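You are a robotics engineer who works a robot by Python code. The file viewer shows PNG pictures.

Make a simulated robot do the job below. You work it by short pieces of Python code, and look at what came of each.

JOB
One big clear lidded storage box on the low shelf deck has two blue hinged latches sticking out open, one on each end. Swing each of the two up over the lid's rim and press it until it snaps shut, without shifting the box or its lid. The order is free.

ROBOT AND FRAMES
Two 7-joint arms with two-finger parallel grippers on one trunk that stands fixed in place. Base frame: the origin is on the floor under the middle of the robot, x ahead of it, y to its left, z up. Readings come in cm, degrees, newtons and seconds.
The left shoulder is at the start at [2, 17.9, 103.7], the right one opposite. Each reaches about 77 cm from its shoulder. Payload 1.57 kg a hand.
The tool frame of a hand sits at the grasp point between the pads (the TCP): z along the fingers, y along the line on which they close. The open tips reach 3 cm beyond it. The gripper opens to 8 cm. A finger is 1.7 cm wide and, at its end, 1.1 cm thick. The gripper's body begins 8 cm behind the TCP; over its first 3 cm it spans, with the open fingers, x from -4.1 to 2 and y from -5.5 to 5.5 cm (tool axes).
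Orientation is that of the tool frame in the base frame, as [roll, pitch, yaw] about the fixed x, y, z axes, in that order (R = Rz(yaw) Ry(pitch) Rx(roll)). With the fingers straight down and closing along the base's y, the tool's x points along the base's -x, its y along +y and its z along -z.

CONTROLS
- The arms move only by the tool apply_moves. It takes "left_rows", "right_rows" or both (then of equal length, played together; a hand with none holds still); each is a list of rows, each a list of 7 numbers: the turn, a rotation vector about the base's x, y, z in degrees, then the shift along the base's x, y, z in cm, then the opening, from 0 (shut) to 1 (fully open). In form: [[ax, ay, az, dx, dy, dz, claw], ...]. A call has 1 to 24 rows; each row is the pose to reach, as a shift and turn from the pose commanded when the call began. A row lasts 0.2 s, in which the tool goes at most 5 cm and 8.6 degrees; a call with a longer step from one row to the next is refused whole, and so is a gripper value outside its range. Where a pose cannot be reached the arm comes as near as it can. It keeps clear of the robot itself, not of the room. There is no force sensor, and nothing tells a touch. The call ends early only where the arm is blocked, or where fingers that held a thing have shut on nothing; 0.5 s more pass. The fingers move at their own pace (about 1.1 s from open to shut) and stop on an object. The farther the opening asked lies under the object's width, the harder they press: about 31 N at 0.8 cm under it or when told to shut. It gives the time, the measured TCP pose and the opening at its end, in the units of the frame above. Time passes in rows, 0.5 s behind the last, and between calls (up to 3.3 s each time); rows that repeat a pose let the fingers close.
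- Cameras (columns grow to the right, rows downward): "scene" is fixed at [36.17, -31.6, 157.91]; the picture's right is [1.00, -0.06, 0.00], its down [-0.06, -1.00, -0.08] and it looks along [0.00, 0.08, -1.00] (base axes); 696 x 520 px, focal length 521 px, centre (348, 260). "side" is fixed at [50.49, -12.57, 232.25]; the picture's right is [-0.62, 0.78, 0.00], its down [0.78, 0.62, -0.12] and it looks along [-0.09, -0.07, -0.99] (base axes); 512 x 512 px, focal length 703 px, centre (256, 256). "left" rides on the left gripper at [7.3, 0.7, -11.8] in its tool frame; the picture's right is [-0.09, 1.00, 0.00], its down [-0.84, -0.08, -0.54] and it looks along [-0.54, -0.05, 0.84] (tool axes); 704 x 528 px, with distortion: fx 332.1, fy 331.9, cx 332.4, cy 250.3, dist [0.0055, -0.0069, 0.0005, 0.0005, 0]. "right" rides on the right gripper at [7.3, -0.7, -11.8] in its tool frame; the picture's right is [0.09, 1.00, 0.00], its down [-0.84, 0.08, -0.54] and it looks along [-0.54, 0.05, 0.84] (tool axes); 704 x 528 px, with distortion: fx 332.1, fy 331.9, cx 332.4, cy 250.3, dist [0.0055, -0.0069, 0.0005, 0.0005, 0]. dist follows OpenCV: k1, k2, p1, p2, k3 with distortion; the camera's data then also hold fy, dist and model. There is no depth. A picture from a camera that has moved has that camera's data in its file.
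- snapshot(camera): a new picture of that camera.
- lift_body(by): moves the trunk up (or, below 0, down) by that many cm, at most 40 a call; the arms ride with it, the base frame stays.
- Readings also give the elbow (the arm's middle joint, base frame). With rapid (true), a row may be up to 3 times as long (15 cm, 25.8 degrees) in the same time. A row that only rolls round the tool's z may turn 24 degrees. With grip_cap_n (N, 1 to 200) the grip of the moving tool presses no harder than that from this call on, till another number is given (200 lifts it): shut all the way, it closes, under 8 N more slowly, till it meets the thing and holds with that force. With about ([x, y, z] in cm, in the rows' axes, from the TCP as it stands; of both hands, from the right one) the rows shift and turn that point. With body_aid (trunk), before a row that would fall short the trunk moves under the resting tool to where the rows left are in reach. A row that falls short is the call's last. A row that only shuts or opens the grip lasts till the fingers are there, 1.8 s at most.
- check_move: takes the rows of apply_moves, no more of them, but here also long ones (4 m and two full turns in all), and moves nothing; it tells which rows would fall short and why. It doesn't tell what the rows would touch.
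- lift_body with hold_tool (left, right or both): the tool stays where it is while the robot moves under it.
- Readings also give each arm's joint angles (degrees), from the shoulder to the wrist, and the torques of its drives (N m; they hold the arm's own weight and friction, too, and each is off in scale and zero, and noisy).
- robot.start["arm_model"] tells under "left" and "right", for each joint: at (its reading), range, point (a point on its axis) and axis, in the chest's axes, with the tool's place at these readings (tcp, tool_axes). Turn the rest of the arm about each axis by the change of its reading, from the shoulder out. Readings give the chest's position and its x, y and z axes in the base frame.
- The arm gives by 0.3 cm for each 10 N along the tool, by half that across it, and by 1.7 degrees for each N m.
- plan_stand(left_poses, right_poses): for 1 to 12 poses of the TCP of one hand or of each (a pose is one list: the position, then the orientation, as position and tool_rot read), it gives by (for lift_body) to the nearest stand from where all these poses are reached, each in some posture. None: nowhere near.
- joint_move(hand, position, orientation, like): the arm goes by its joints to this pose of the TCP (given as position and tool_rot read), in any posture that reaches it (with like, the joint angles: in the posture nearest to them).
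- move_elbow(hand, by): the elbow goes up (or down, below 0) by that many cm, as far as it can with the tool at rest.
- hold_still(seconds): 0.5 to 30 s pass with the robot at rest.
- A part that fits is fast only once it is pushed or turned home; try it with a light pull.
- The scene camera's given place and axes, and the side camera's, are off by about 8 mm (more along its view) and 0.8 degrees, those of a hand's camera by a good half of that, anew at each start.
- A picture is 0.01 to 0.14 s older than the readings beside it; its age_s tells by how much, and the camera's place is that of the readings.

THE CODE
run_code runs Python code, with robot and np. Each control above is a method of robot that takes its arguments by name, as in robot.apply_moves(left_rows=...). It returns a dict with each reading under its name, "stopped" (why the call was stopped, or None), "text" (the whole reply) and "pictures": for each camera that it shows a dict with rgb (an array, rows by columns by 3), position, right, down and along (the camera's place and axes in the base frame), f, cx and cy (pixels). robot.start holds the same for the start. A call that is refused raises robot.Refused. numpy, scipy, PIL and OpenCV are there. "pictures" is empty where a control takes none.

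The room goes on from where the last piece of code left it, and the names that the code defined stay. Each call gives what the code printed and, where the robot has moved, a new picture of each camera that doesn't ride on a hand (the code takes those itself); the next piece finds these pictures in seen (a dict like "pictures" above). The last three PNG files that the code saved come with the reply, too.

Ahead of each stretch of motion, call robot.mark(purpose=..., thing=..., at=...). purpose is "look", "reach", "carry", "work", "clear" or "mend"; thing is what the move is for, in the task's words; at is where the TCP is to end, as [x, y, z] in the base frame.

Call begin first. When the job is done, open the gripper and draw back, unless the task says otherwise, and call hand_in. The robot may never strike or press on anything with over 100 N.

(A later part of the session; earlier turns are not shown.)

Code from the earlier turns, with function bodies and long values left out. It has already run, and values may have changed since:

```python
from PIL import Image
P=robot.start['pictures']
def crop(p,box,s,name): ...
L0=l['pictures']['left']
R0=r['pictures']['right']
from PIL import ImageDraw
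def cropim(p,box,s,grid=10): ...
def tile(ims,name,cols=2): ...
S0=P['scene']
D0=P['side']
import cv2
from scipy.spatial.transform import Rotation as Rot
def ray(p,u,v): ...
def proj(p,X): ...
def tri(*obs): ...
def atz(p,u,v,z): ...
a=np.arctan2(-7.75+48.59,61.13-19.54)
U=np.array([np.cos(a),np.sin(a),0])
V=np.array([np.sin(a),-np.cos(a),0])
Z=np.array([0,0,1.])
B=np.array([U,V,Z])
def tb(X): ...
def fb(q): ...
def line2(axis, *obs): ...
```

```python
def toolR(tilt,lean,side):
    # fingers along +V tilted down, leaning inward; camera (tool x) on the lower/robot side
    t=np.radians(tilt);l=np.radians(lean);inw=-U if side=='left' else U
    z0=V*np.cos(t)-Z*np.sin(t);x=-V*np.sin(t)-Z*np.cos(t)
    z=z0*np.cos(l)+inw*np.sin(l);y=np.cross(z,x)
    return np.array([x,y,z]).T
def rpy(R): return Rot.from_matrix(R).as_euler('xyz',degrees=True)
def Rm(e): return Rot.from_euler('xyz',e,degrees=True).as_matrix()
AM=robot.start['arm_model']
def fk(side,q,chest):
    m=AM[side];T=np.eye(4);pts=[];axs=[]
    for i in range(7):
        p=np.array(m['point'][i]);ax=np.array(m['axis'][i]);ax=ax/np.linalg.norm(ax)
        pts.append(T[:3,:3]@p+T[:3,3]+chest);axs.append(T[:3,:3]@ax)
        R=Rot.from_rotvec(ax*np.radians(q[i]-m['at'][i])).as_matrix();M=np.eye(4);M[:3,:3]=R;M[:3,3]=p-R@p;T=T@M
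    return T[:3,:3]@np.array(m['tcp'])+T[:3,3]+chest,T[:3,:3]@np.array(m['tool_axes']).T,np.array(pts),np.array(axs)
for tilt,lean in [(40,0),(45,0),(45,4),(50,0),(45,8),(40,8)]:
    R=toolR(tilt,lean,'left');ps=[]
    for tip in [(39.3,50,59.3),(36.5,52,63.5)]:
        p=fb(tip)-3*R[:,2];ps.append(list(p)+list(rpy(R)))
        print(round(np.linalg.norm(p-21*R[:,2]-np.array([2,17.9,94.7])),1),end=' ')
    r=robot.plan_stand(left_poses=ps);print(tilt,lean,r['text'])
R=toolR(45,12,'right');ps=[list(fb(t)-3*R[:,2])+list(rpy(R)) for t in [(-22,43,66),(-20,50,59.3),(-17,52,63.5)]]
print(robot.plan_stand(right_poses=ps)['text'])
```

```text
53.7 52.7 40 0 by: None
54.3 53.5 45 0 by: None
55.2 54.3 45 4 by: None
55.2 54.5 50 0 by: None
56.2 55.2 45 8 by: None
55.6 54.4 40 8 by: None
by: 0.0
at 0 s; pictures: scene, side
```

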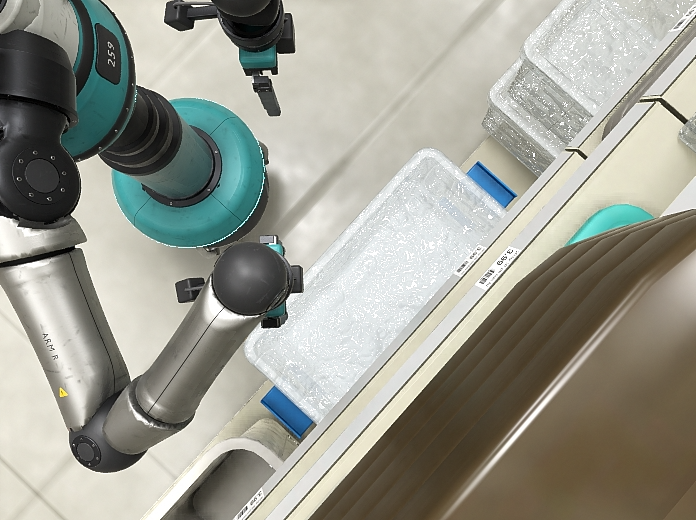

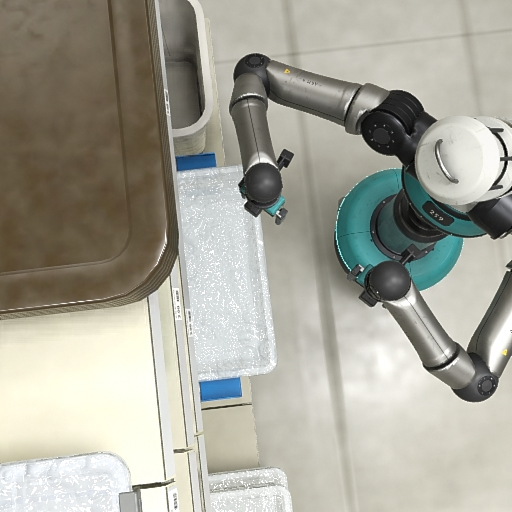

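```python
from scipy.optimize import least_squares
def ik(side,p,R,chest,q0):
    rg=np.array(AM[side]['range'])
    def f(q):
        a,b,_,_=fk(side,q,chest);return np.r_[a-p,20*Rot.from_matrix(b@R.T).as_rotvec(),1e-3*(q-q0)]
    s=least_squares(f,np.clip(q0,rg[:,0]+3,rg[:,1]-3),bounds=(rg[:,0]+2,rg[:,1]-2));return s.x.round(1),round(np.linalg.norm(s.fun[:6]),2)
ch=np.array([0,0,94.7])
for q4 in (2,10,20,30,40,50,60):
    q=np.array(AM['left']['at']);q[3]=q4;_,_,pts,_=fk('left',q,ch);print(q4,np.linalg.norm(pts[5]-pts[1]).round(2))
for tilt,lean in [(45,0),(40,0),(40,-10),(35,-15),(30,-20),(20,-10)]:
    R=toolR(tilt,lean,'left')
    for tip in [(39.3,50,59.3),(36.5,51,63.5),(36.5,46,63.5)]:
        p=fb(tip)-3*R[:,2]
        print(tilt,lean,tip,ik('left',p,R,ch,np.array([60,0,-60,40,60,-10,60.])),robot.plan_stand(left_poses=[list(p)+list(rpy(R))])['text'])
```

```text
2 56.09
10 56.28
20 56.13
30 55.56
40 54.56
50 53.15
60 51.34
45 0 (39.3, 50, 59.3) (array([ 63.3,   4.2, -72.5,  41.7,  72.7, -35.8, -16.2]), np.float64(0.0)) by: None
45 0 (36.5, 51, 63.5) (array([ 68.8,   6.6, -79.7,  53. ,  68.3, -38.3,   0.4]), np.float64(0.0)) by: None
45 0 (36.5, 46, 63.5) (array([ 70.6,  19.2, -87.3,  73. ,  62.8, -37. ,  15. ]), np.float64(0.0)) by: 0.0
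40 0 (39.3, 50, 59.3) (array([ 61.4,   7.4, -74.2,  46.1,  73.9, -29.3, -15.8]), np.float64(0.0)) by: None
40 0 (36.5, 51, 63.5) (array([ 68.2,   9.7, -83.4,  57.2,  66.9, -30.8,   4.5]), np.float64(0.0)) by: None
40 0 (36.5, 46, 63.5) (array([ 70.2,  21.6, -90.3,  75.7,  57.7, -29.7,  20.7]), np.float64(0.0)) by: 0.0
40 -10 (39.3, 50, 59.3) (array([ 66.4,   8.6, -90.8,  55.3,  43.2, -27. ,  29.3]), np.float64(0.0)) by: None
40 -10 (36.5, 51, 63.5) (array([ 69.5,   8.8, -88.9,  63.9,  39.9, -35.6,  34.9]), np.float64(0.0)) by: None
40 -10 (36.5, 46, 63.5) (array([ 66.1,  19.6, -86.3,  81.2,  32.7, -41.4,  40. ]), np.float64(0.0)) by: 0.0
35 -15 (39.3, 50, 59.3) (array([ 59.1,   9. , -82.2,  59.2,  19.4, -29.9,  42.3]), np.float64(0.0)) by: None
35 -15 (36.5, 51, 63.5) (array([ 63.1,   9. , -83.4,  67.6,  20.5, -38.7,  45.5]), np.float64(0.0)) by: None
35 -15 (36.5, 46, 63.5) (array([ 58.5,  19. , -80.4,  84.1,  16.1, -44.6,  46.8]), np.float64(0.0)) by: 0.0
30 -20 (39.3, 50, 59.3) (array([ 51.5,   7.4, -73.7,  60.4,  -0.5, -31.9,  50.8]), np.float64(0.0)) by: None
30 -20 (36.5, 51, 63.5) (array([ 56.4,   7.7, -77.9,  69. ,   3.5, -41.3,  53.1]), np.float64(0.0)) by: None
30 -20 (36.5, 46, 63.5) (array([ 51.2,  17.2, -75.1,  85.1,   1.1, -46.9,  52.1]), np.float64(0.0)) by: 0.0
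20 -10 (39.3, 50, 59.3) (array([ 44.6,   8.8, -61.5,  55.3,  12.5,  -9.3,  28.3]), np.float64(0.0)) by: None
20 -10 (36.5, 51, 63.5) (array([ 46.3,  10.2, -63.5,  66.9,   6.5, -20.2,  37.3]), np.float64(0.0)) by: None
20 -10 (36.5, 46, 63.5) (array([ 40.2,  19.5, -61.4,  82.3,   5. , -24.6,  37.8]), np.float64(0.0)) by: 0.0
at 0 s; pictures: scene, side
```

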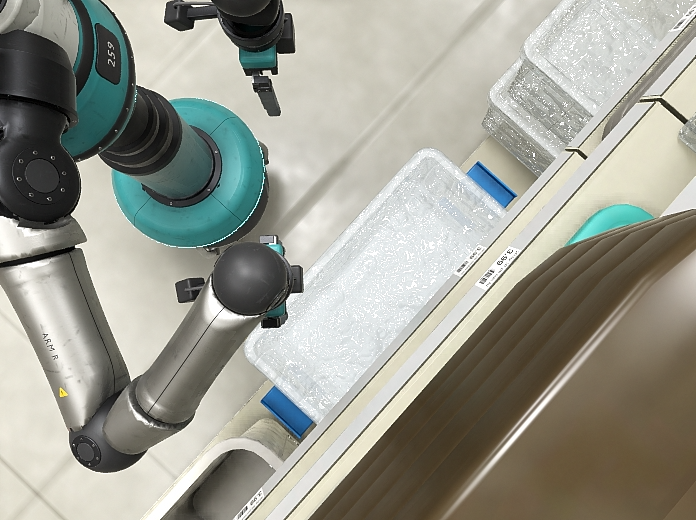

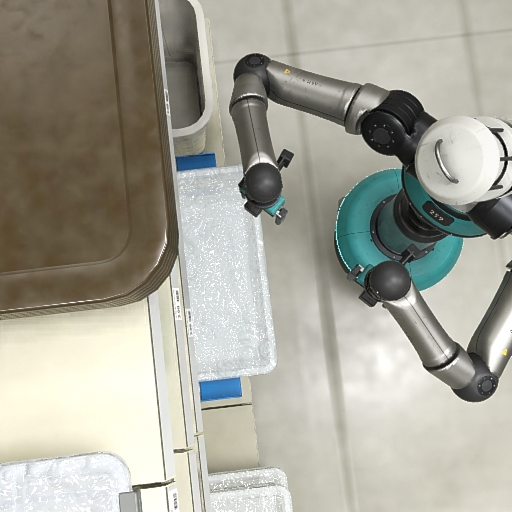

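```python
st=robot.start
def row(p0,R0_,p,R,c): return list(np.degrees(Rot.from_matrix(R@R0_.T).as_rotvec()))+list(np.array(p)-p0)+[c]
pl=np.array(st['left_position']);Rl=Rm(st['left_tool_rot'])
pr=np.array(st['right_position']);Rr=Rm(st['right_tool_rot'])
for dz in (0,9):
  for tilt,lean in [(45,0),(45,4)]:
    R=toolR(tilt,lean,'left')
    rows=[row(pl,Rl,fb(t)-3*R[:,2]+dz*Z,R,0) for t in [(41,42,68),(42,50,59.3),(39.3,50,59.3),(36.5,52,63.5)]]
    print(dz,tilt,lean,robot.check_move(left_rows=rows)['text'])
R=toolR(45,12,'right')
rows=[row(pr,Rr,fb(t)-3*R[:,2]+9*Z,R,0) for t in [(-22,44,68),(-23,50,59.3),(-20,50,59.3),(-17,52,63.5)]]
print(robot.check_move(right_rows=rows)['text'])
print(tb(pl),tb(pr))
```

```text
0 45 0 left hand would fall short: row 2, 3, 4 (row 2: the arm is stretched; short by 3.7 cm and 0.0 degrees; the last pose is in reach with the trunk moved by -5.0 cm; with body_aid the robot looks for a place from which the rows are in reach)
0 45 4 left hand would fall short: row 2, 3, 4 (row 2: the arm is stretched; short by 4.7 cm and 0.0 degrees; the last pose is in reach with the trunk moved by -5.0 cm; with body_aid the robot looks for a place from which the rows are in reach)
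9 45 0 every row is in reach
9 45 4 left hand would fall short: row 2 (row 2: the arm is stretched; short by 0.7 cm and 0.0 degrees; another posture of the arm reaches the last pose; with body_aid the robot looks for a place from which the rows are in reach)
right hand would fall short: row 1, 2 (row 1: joint 4 at its end (1 is at the shoulder); short by 17.1 cm and 45.0 degrees; another posture of the arm reaches the last pose; with body_aid the robot looks for a place from which the rows are in reach)
[18.98 19.97 90.47] [-1.03 40.1  87.45]
at 0 s; pictures: scene, side
```

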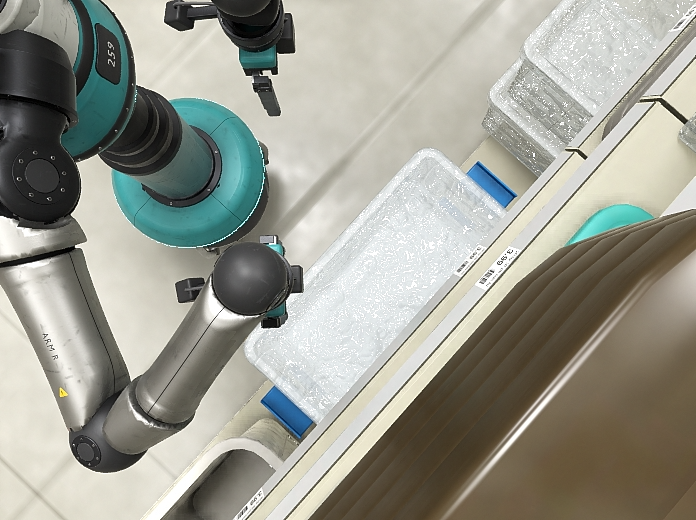

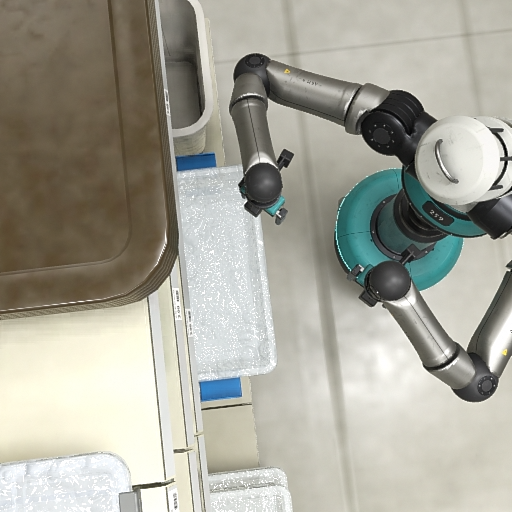

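```python
from scipy.spatial.transform import Slerp
def ease(s): return s*s*(3-2*s)
def leg(p0,R0_,tip1,R1,c0,c1,n,bulge=(0,0,0),rp=1.0):
    t0=p0+3*R0_[:,2];sl=Slerp([0,1],Rot.from_matrix([R0_,R1]));rows=[];poses=[]
    for k in range(1,n+1):
        s=ease(k/n);R=sl(s**rp).as_matrix();t=t0+(fb(tip1)-t0)*s+fb(bulge)*4*s*(1-s)
        rows.append(row(p0,R0_,t-3*R[:,2],R,c0+(c1-c0)*s));poses.append((t-3*R[:,2],R))
    return rows,poses
RL=toolR(45,0,'left');RR=toolR(55,12,'right')
rl,ql=leg(pl-9*Z,Rl,(40.5,43,66),RL,1,0.35,16,bulge=(2,-2,0))
rr,qr=leg(pr-9*Z,Rr,(-22,45,66),RR,1,0.35,16,bulge=(-2,2,2.5),rp=1.3)
print(robot.check_move(left_rows=rl,right_rows=rr)['text'])
for side,qs in (('left',ql),('right',qr)):
    q=np.array(AM[side]['at'])
    for p,R in qs[1::2]:
        q,e=ik(side,p,R,ch,q);pts=fk(side,q,ch)[2]
        print(side,'tip',tb(p+3*R[:,2]),'cam',tb(p+R@[7.3,0,-11.8]),'elb',tb(pts[3]),q,e)
```

```text
every row is in reach
left tip [20.24 20.64 77.93] cam [15.01 14.85 92.48] elb [38.75  3.75 91.02] [  80.2   18.   -65.   121.    91.  -113.    98.9] 0.0
left tip [23.4  22.52 76.52] cam [18.23 15.1  90.33] elb [39.85  1.55 90.31] [  78.6   22.8  -66.3  120.8   83.4 -109.1   86.7] 0.0
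left tip [27.52 25.53 74.52] cam [22.72 15.95 87.07] elb [40.85 -1.16 89.29] [  76.2   28.4  -68.5  118.9   73.6 -100.5   70.6] 0.0
left tip [31.74 29.49 72.24] cam [27.75 17.7  83.07] elb [41.29 -3.34 87.95] [ 72.9  32.5 -70.6 113.6  64.8 -87.7  53.9] 0.0
left tip [35.42 33.99 69.95] cam [32.62 20.38 78.85] elb [41.09 -4.08 86.48] [ 69.5  33.4 -72.  104.7  59.5 -72.9  38. ] 0.0
left tip [38.19 38.35 67.95] cam [36.7  23.53 75.05] elb [40.4  -3.28 85.1 ] [ 66.8  31.1 -72.7  93.1  58.8 -59.   22.9] 0.0
left tip [39.9  41.68 66.54] cam [39.48 26.24 72.34] elb [39.52 -1.79 84.15] [ 65.3  27.5 -72.7  82.1  61.9 -49.2   9.6] 0.0
left tip [40.5 43.  66. ] cam [40.5  27.37 71.3 ] elb [39.05 -0.93 83.82] [ 64.9  25.5 -72.5  77.1  64.3 -45.6   3.4] 0.0
right tip [-2.26 40.64 75.46] cam [-7.52 35.35 90.17] elb [-27.46  37.92  89.57] [  20.8   77.3   -3.3  131.9   92.5 -110.9   45.6] 0.0
right tip [-5.36 41.92 75.29] cam [-10.79  35.83  89.64] elb [-30.03  35.37  87.62] [  -9.2   73.8   29.7  133.3   89.2 -113.    40.7] 0.0
right tip [-9.39 43.38 74.62] cam [-14.99  35.84  88.2 ] elb [-32.99  31.05  85.01] [ -30.5   64.9   54.4  135.3   83.5 -113.    34.1] 0.0
right tip [-13.51  44.55  73.22] cam [-19.04  35.13  85.6 ] elb [-34.06  25.6   80.55] [ -34.9   50.9   64.3  137.2   74.8 -113.    26. ] 0.0
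right tip [-17.09  45.18  71.15] cam [-22.15  33.83  82.01] elb [-33.89  19.34  77.04] [ -38.1   36.9   70.4  138.6   66.9 -106.8   18.8] 0.0
right tip [-19.78  45.29  68.79] cam [-24.03  32.35  78.11] elb [-32.11  13.47  74.31] [-39.1  23.7  72.8 139.1  60.8 -97.9  13. ] 0.0
right tip [-21.43  45.12  66.82] cam [-24.87  31.18  74.95] elb [-29.74   9.41  72.63] [-38.7  13.9  73.3 138.7  57.  -90.2   8.8] 0.0
right tip [-22.  45.  66.] cam [-25.08  30.72  73.67] elb [-28.62   7.99  72.08] [-38.3  10.2  73.4 138.2  55.8 -87.    7.2] 0.0
at 0 s; pictures: scene, side
```

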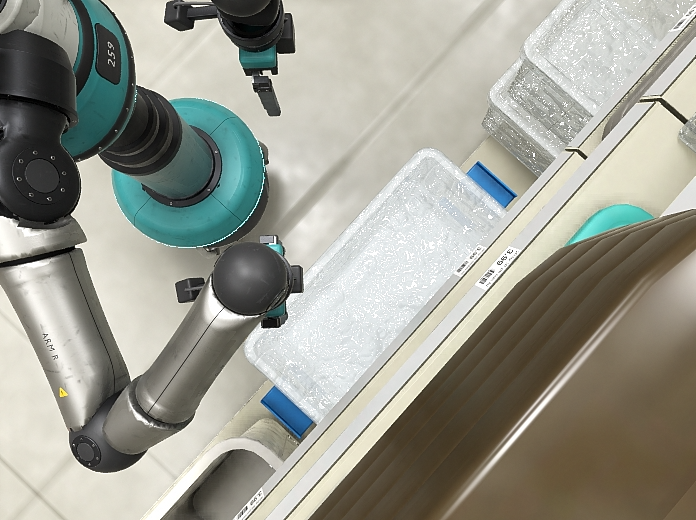

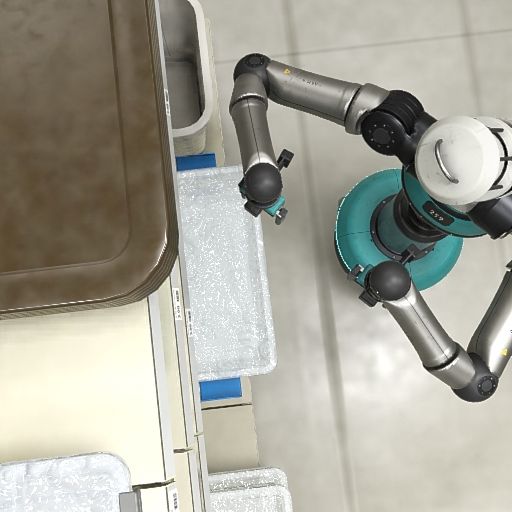

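```python
robot.mark(purpose='reach',thing='the two blue latches of the storage box',at=list(fb((40.5,43,66))-3*RL[:,2]))
st=robot.lift_body(by=-9);print(st['text'])
def snaps():
    return robot.snapshot(camera='left')['pictures']['left'],robot.snapshot(camera='right')['pictures']['right']
L1,R1=snaps()
tile([Image.fromarray(L1['rgb']),Image.fromarray(R1['rgb'])],'a.png')
pl=np.array(st['left_position']);Rl=Rm(st['left_tool_rot'])
pr=np.array(st['right_position']);Rr=Rm(st['right_tool_rot'])
rl,ql=leg(pl,Rl,(40.5,43,66),RL,1,0.35,16,bulge=(2,-2,0))
rr,qr=leg(pr,Rr,(-22.3,45,66),RR,1,0.35,16,bulge=(-2.5,2,2.5),rp=1.0)
print(robot.check_move(left_rows=rl,right_rows=rr)['text'])
```

```text
clock: 1.7
left_position: [27.7, -1.12, 81.4]
left_tool_rot: [-179.9, 0.1, -180.0]
left_width: 8.0
left_joint angles: [79.9, 15.5, -64.0, 120.2, 93.2, -115.0, 103.2]
left_joint torques: [6.77, 0.35, 1.48, 0.01, 0.18, -0.08, 0.0]
left_elbow: [30.42, 23.21, 90.77]
right_position: [27.28, -29.23, 78.81]
right_tool_rot: [-180.0, 0.1, 180.0]
right_width: 8.02
right_joint angles: [30.2, 72.7, -11.0, 131.6, 91.9, -115.0, 48.2]
right_joint torques: [7.24, 9.82, 2.8, 0.11, -0.07, 0.08, -0.01]
right_elbow: [9.0, -45.5, 88.04]
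trunk travel left (down, up): [0.0, 57.0]
chest position: [0.0, 0.07, 94.91]
chest axes: [[1.0, 0.0, 0.0], [0.0, 1.0, 0.0], [0.0, 0.0, 1.0]]
every row is in reach
at 2 s; pictures: scene, side, a.png
```

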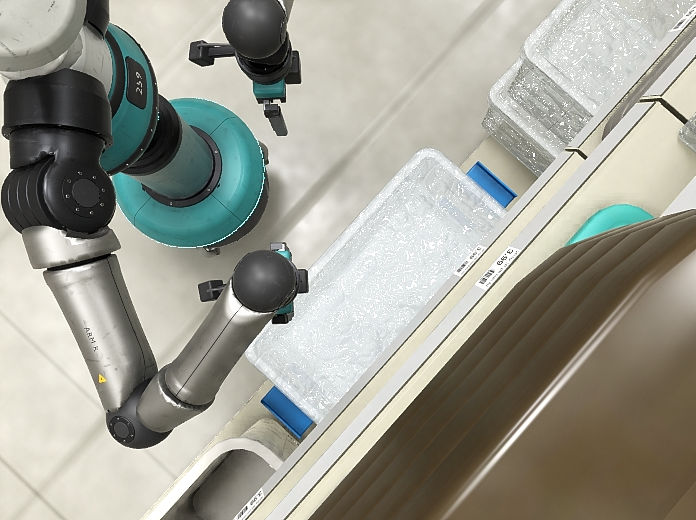

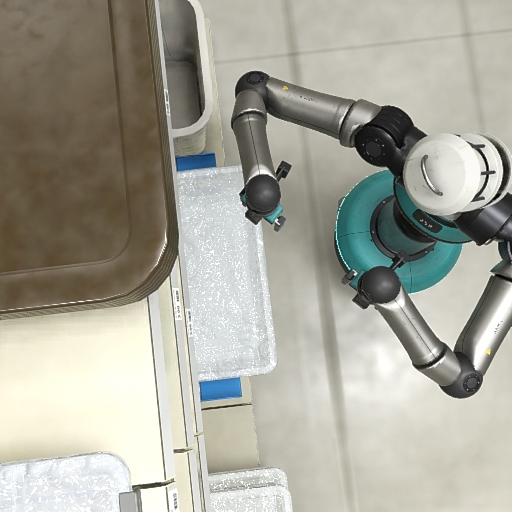

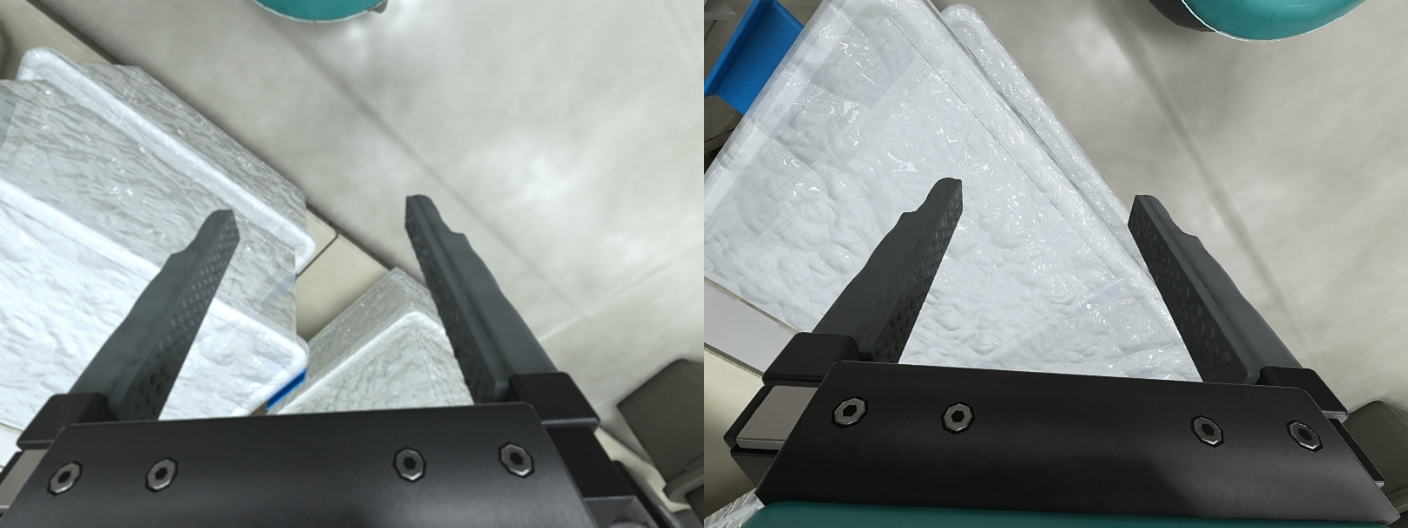

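```python
st=robot.apply_moves(left_rows=rl,right_rows=rr);print(st['text'])
cmd={'left':ql[-1],'right':qr[-1]}
def show(st):
    for s in ('left','right'):
        p=np.array(st[s+'_position']);R=Rm(st[s+'_tool_rot']);pc,Rc=cmd[s]
        print(s,'tip',tb(p+3*R[:,2]),'cmd',tb(pc+3*Rc[:,2]),'roterr',np.degrees(B@Rot.from_matrix(R@Rc.T).as_rotvec()).round(2),'w',st[s+'_width'],'tq',st[s+'_joint torques'])
show(st);st2=st
L2,R2=snaps()
cropim(L2,(0,0,704,528),2,20).save('a.png');cropim(R2,(0,0,704,528),2,20).save('b.png')
```

```text
clock: 5.5
left_position: [57.65, -0.7, 68.16]
left_tool_rot: [-180.0, 44.8, 134.5]
left_width: 2.69
left_joint angles: [68.4, 26.2, -78.1, 76.8, 67.1, -42.9, 5.2]
left_joint torques: [9.53, 0.62, 2.28, 1.72, 0.29, 0.4, 0.05]
left_elbow: [27.59, 28.31, 85.33]
right_position: [14.06, -47.04, 68.16]
right_tool_rot: [168.1, 34.8, 134.3]
right_width: 2.73
right_joint angles: [73.7, 144.1, -113.0, 137.7, 45.7, -26.6, 59.1]
right_joint torques: [-5.85, 3.24, 3.01, 0.71, -0.09, 0.33, 0.0]
right_elbow: [-19.75, -37.26, 99.5]
left joints allow a turn about the tool's z of: [190.0, -210.0]
right joints allow a turn about the tool's z of: [120.0, -360.0]
trunk travel left (down, up): [0.0, 57.0]
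chest position: [-0.11, -0.08, 94.52]
chest axes: [[1.0, 0.0, 0.0], [0.0, 1.0, 0.0], [0.0, 0.0, 1.0]]
left tip [40.64 43.01 66.03] cmd [40.5 43.  66. ] roterr [ 0.2  -0.    0.02] w 2.69 tq [9.53, 0.62, 2.28, 1.72, 0.29, 0.4, 0.05]
right tip [-22.31  45.09  65.75] cmd [-22.3  45.   66. ] roterr [ 0.2  -0.08 -0.24] w 2.73 tq [-5.85, 3.24, 3.01, 0.71, -0.09, 0.33, 0.0]
at 6 s; pictures: scene, side, a.png, b.png
```

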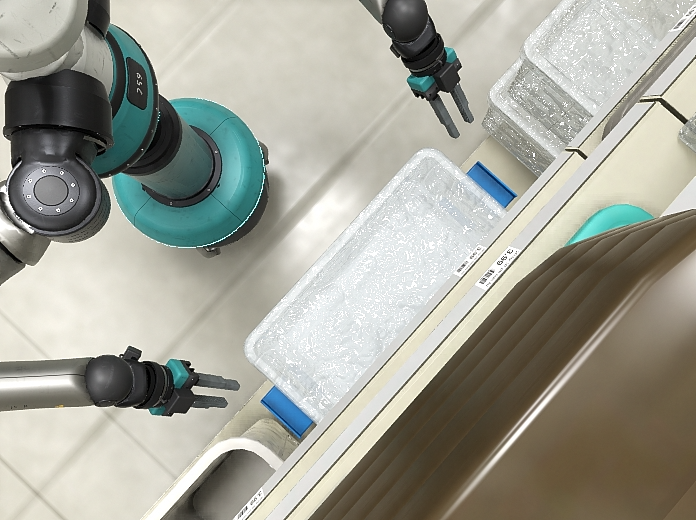

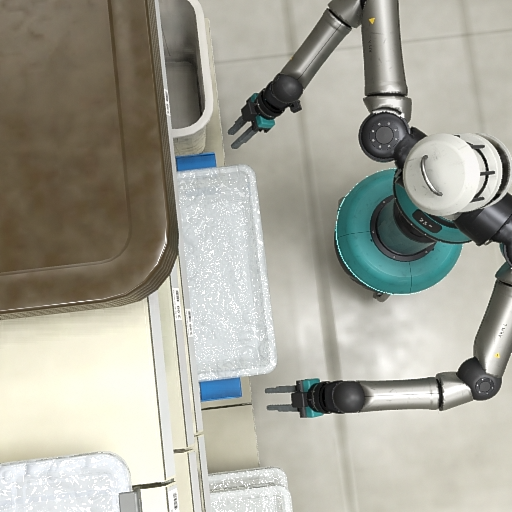

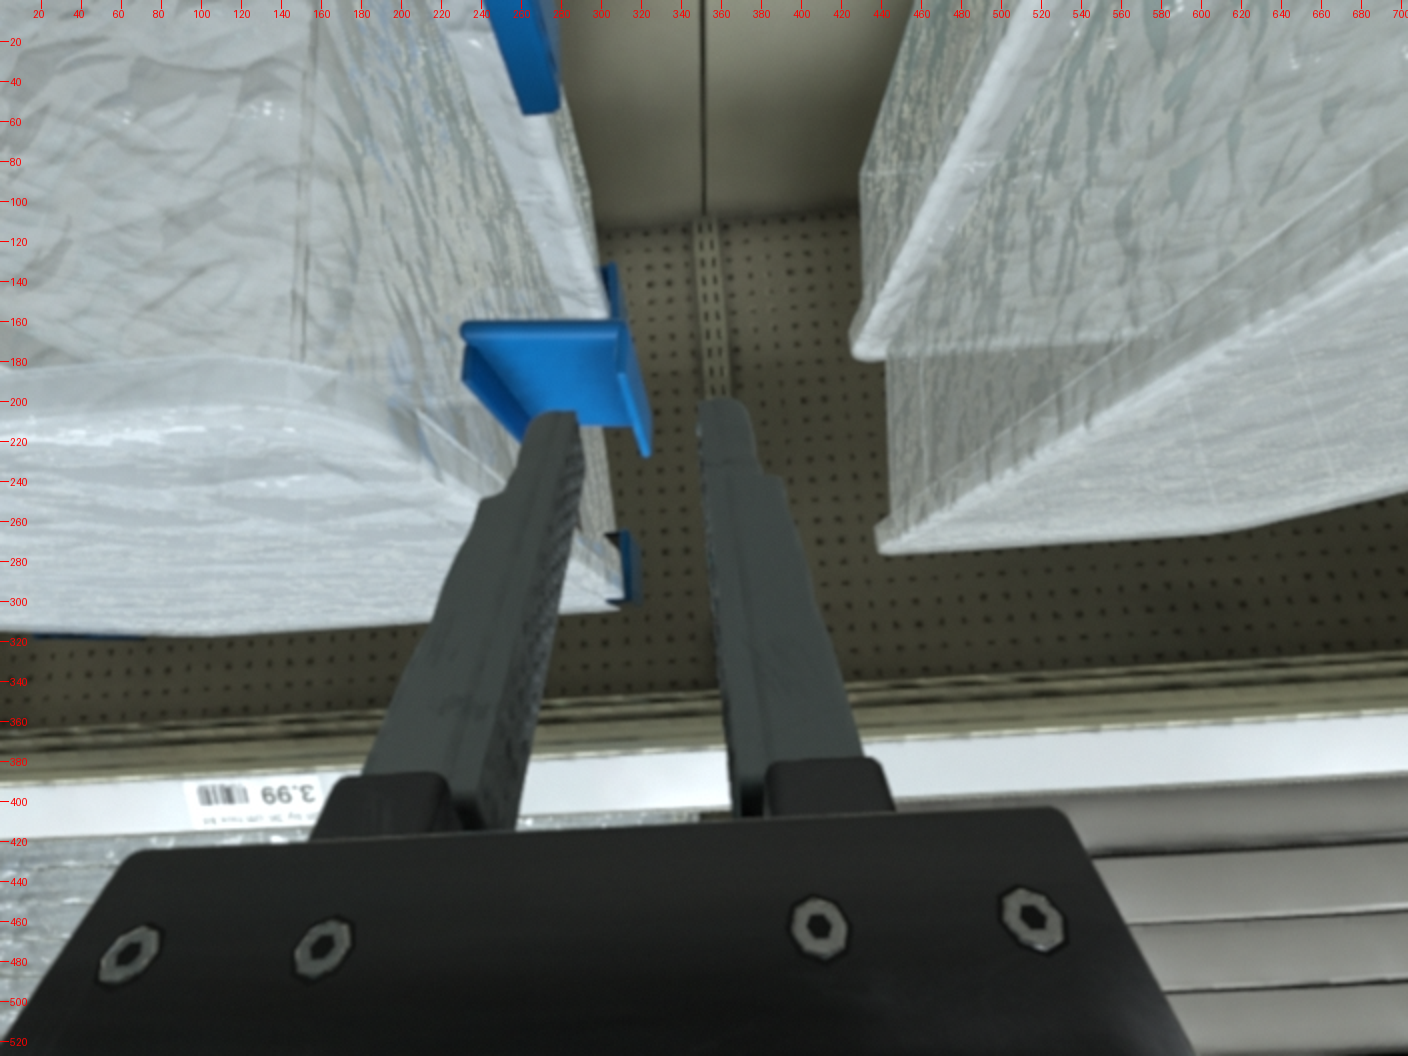

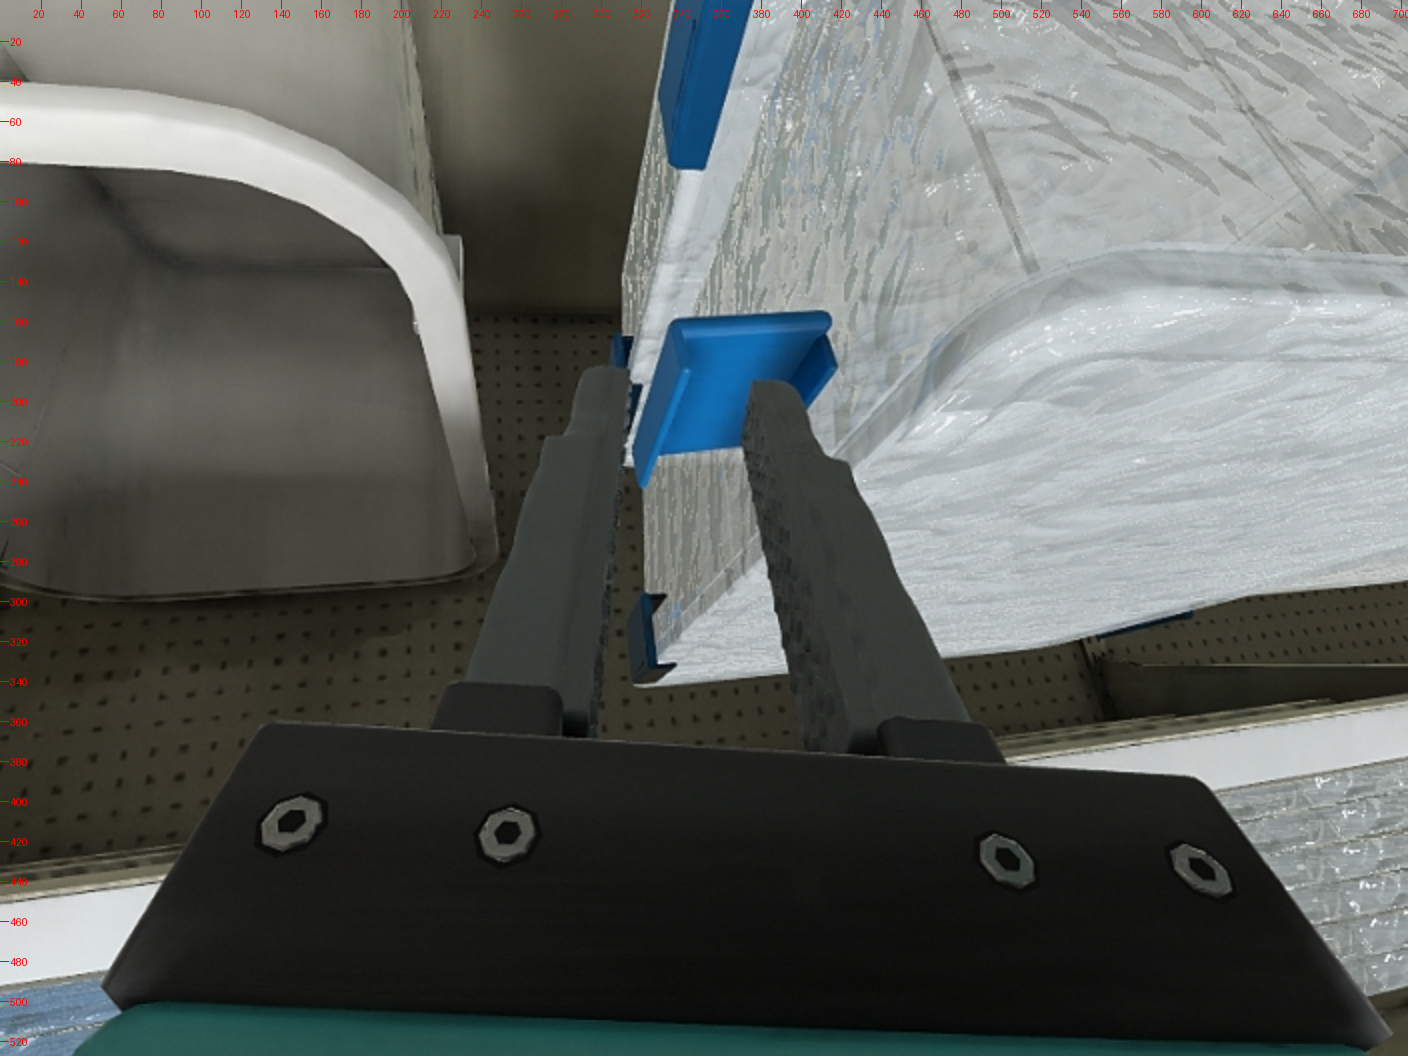

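```python
S2=seen['scene'];D2=seen['side']
tile([cropim(L2,(200,140,390,260),7),cropim(R2,(270,140,460,260),7)],'a.png',1)
tile([cropim(S2,(400,40,510,150),7),cropim(S2,(140,335,250,445),7),cropim(D2,(255,365,335,435),9),cropim(D2,(215,85,295,155),9)],'b.png')
tile([cropim(L0,(170,180,270,280),7),cropim(L0,(385,170,485,270),7),cropim(R0,(180,160,280,260),7),cropim(R0,(410,170,510,270),7)],'c.png')
```

```text
at 6 s; pictures: a.png, b.png, c.png
```

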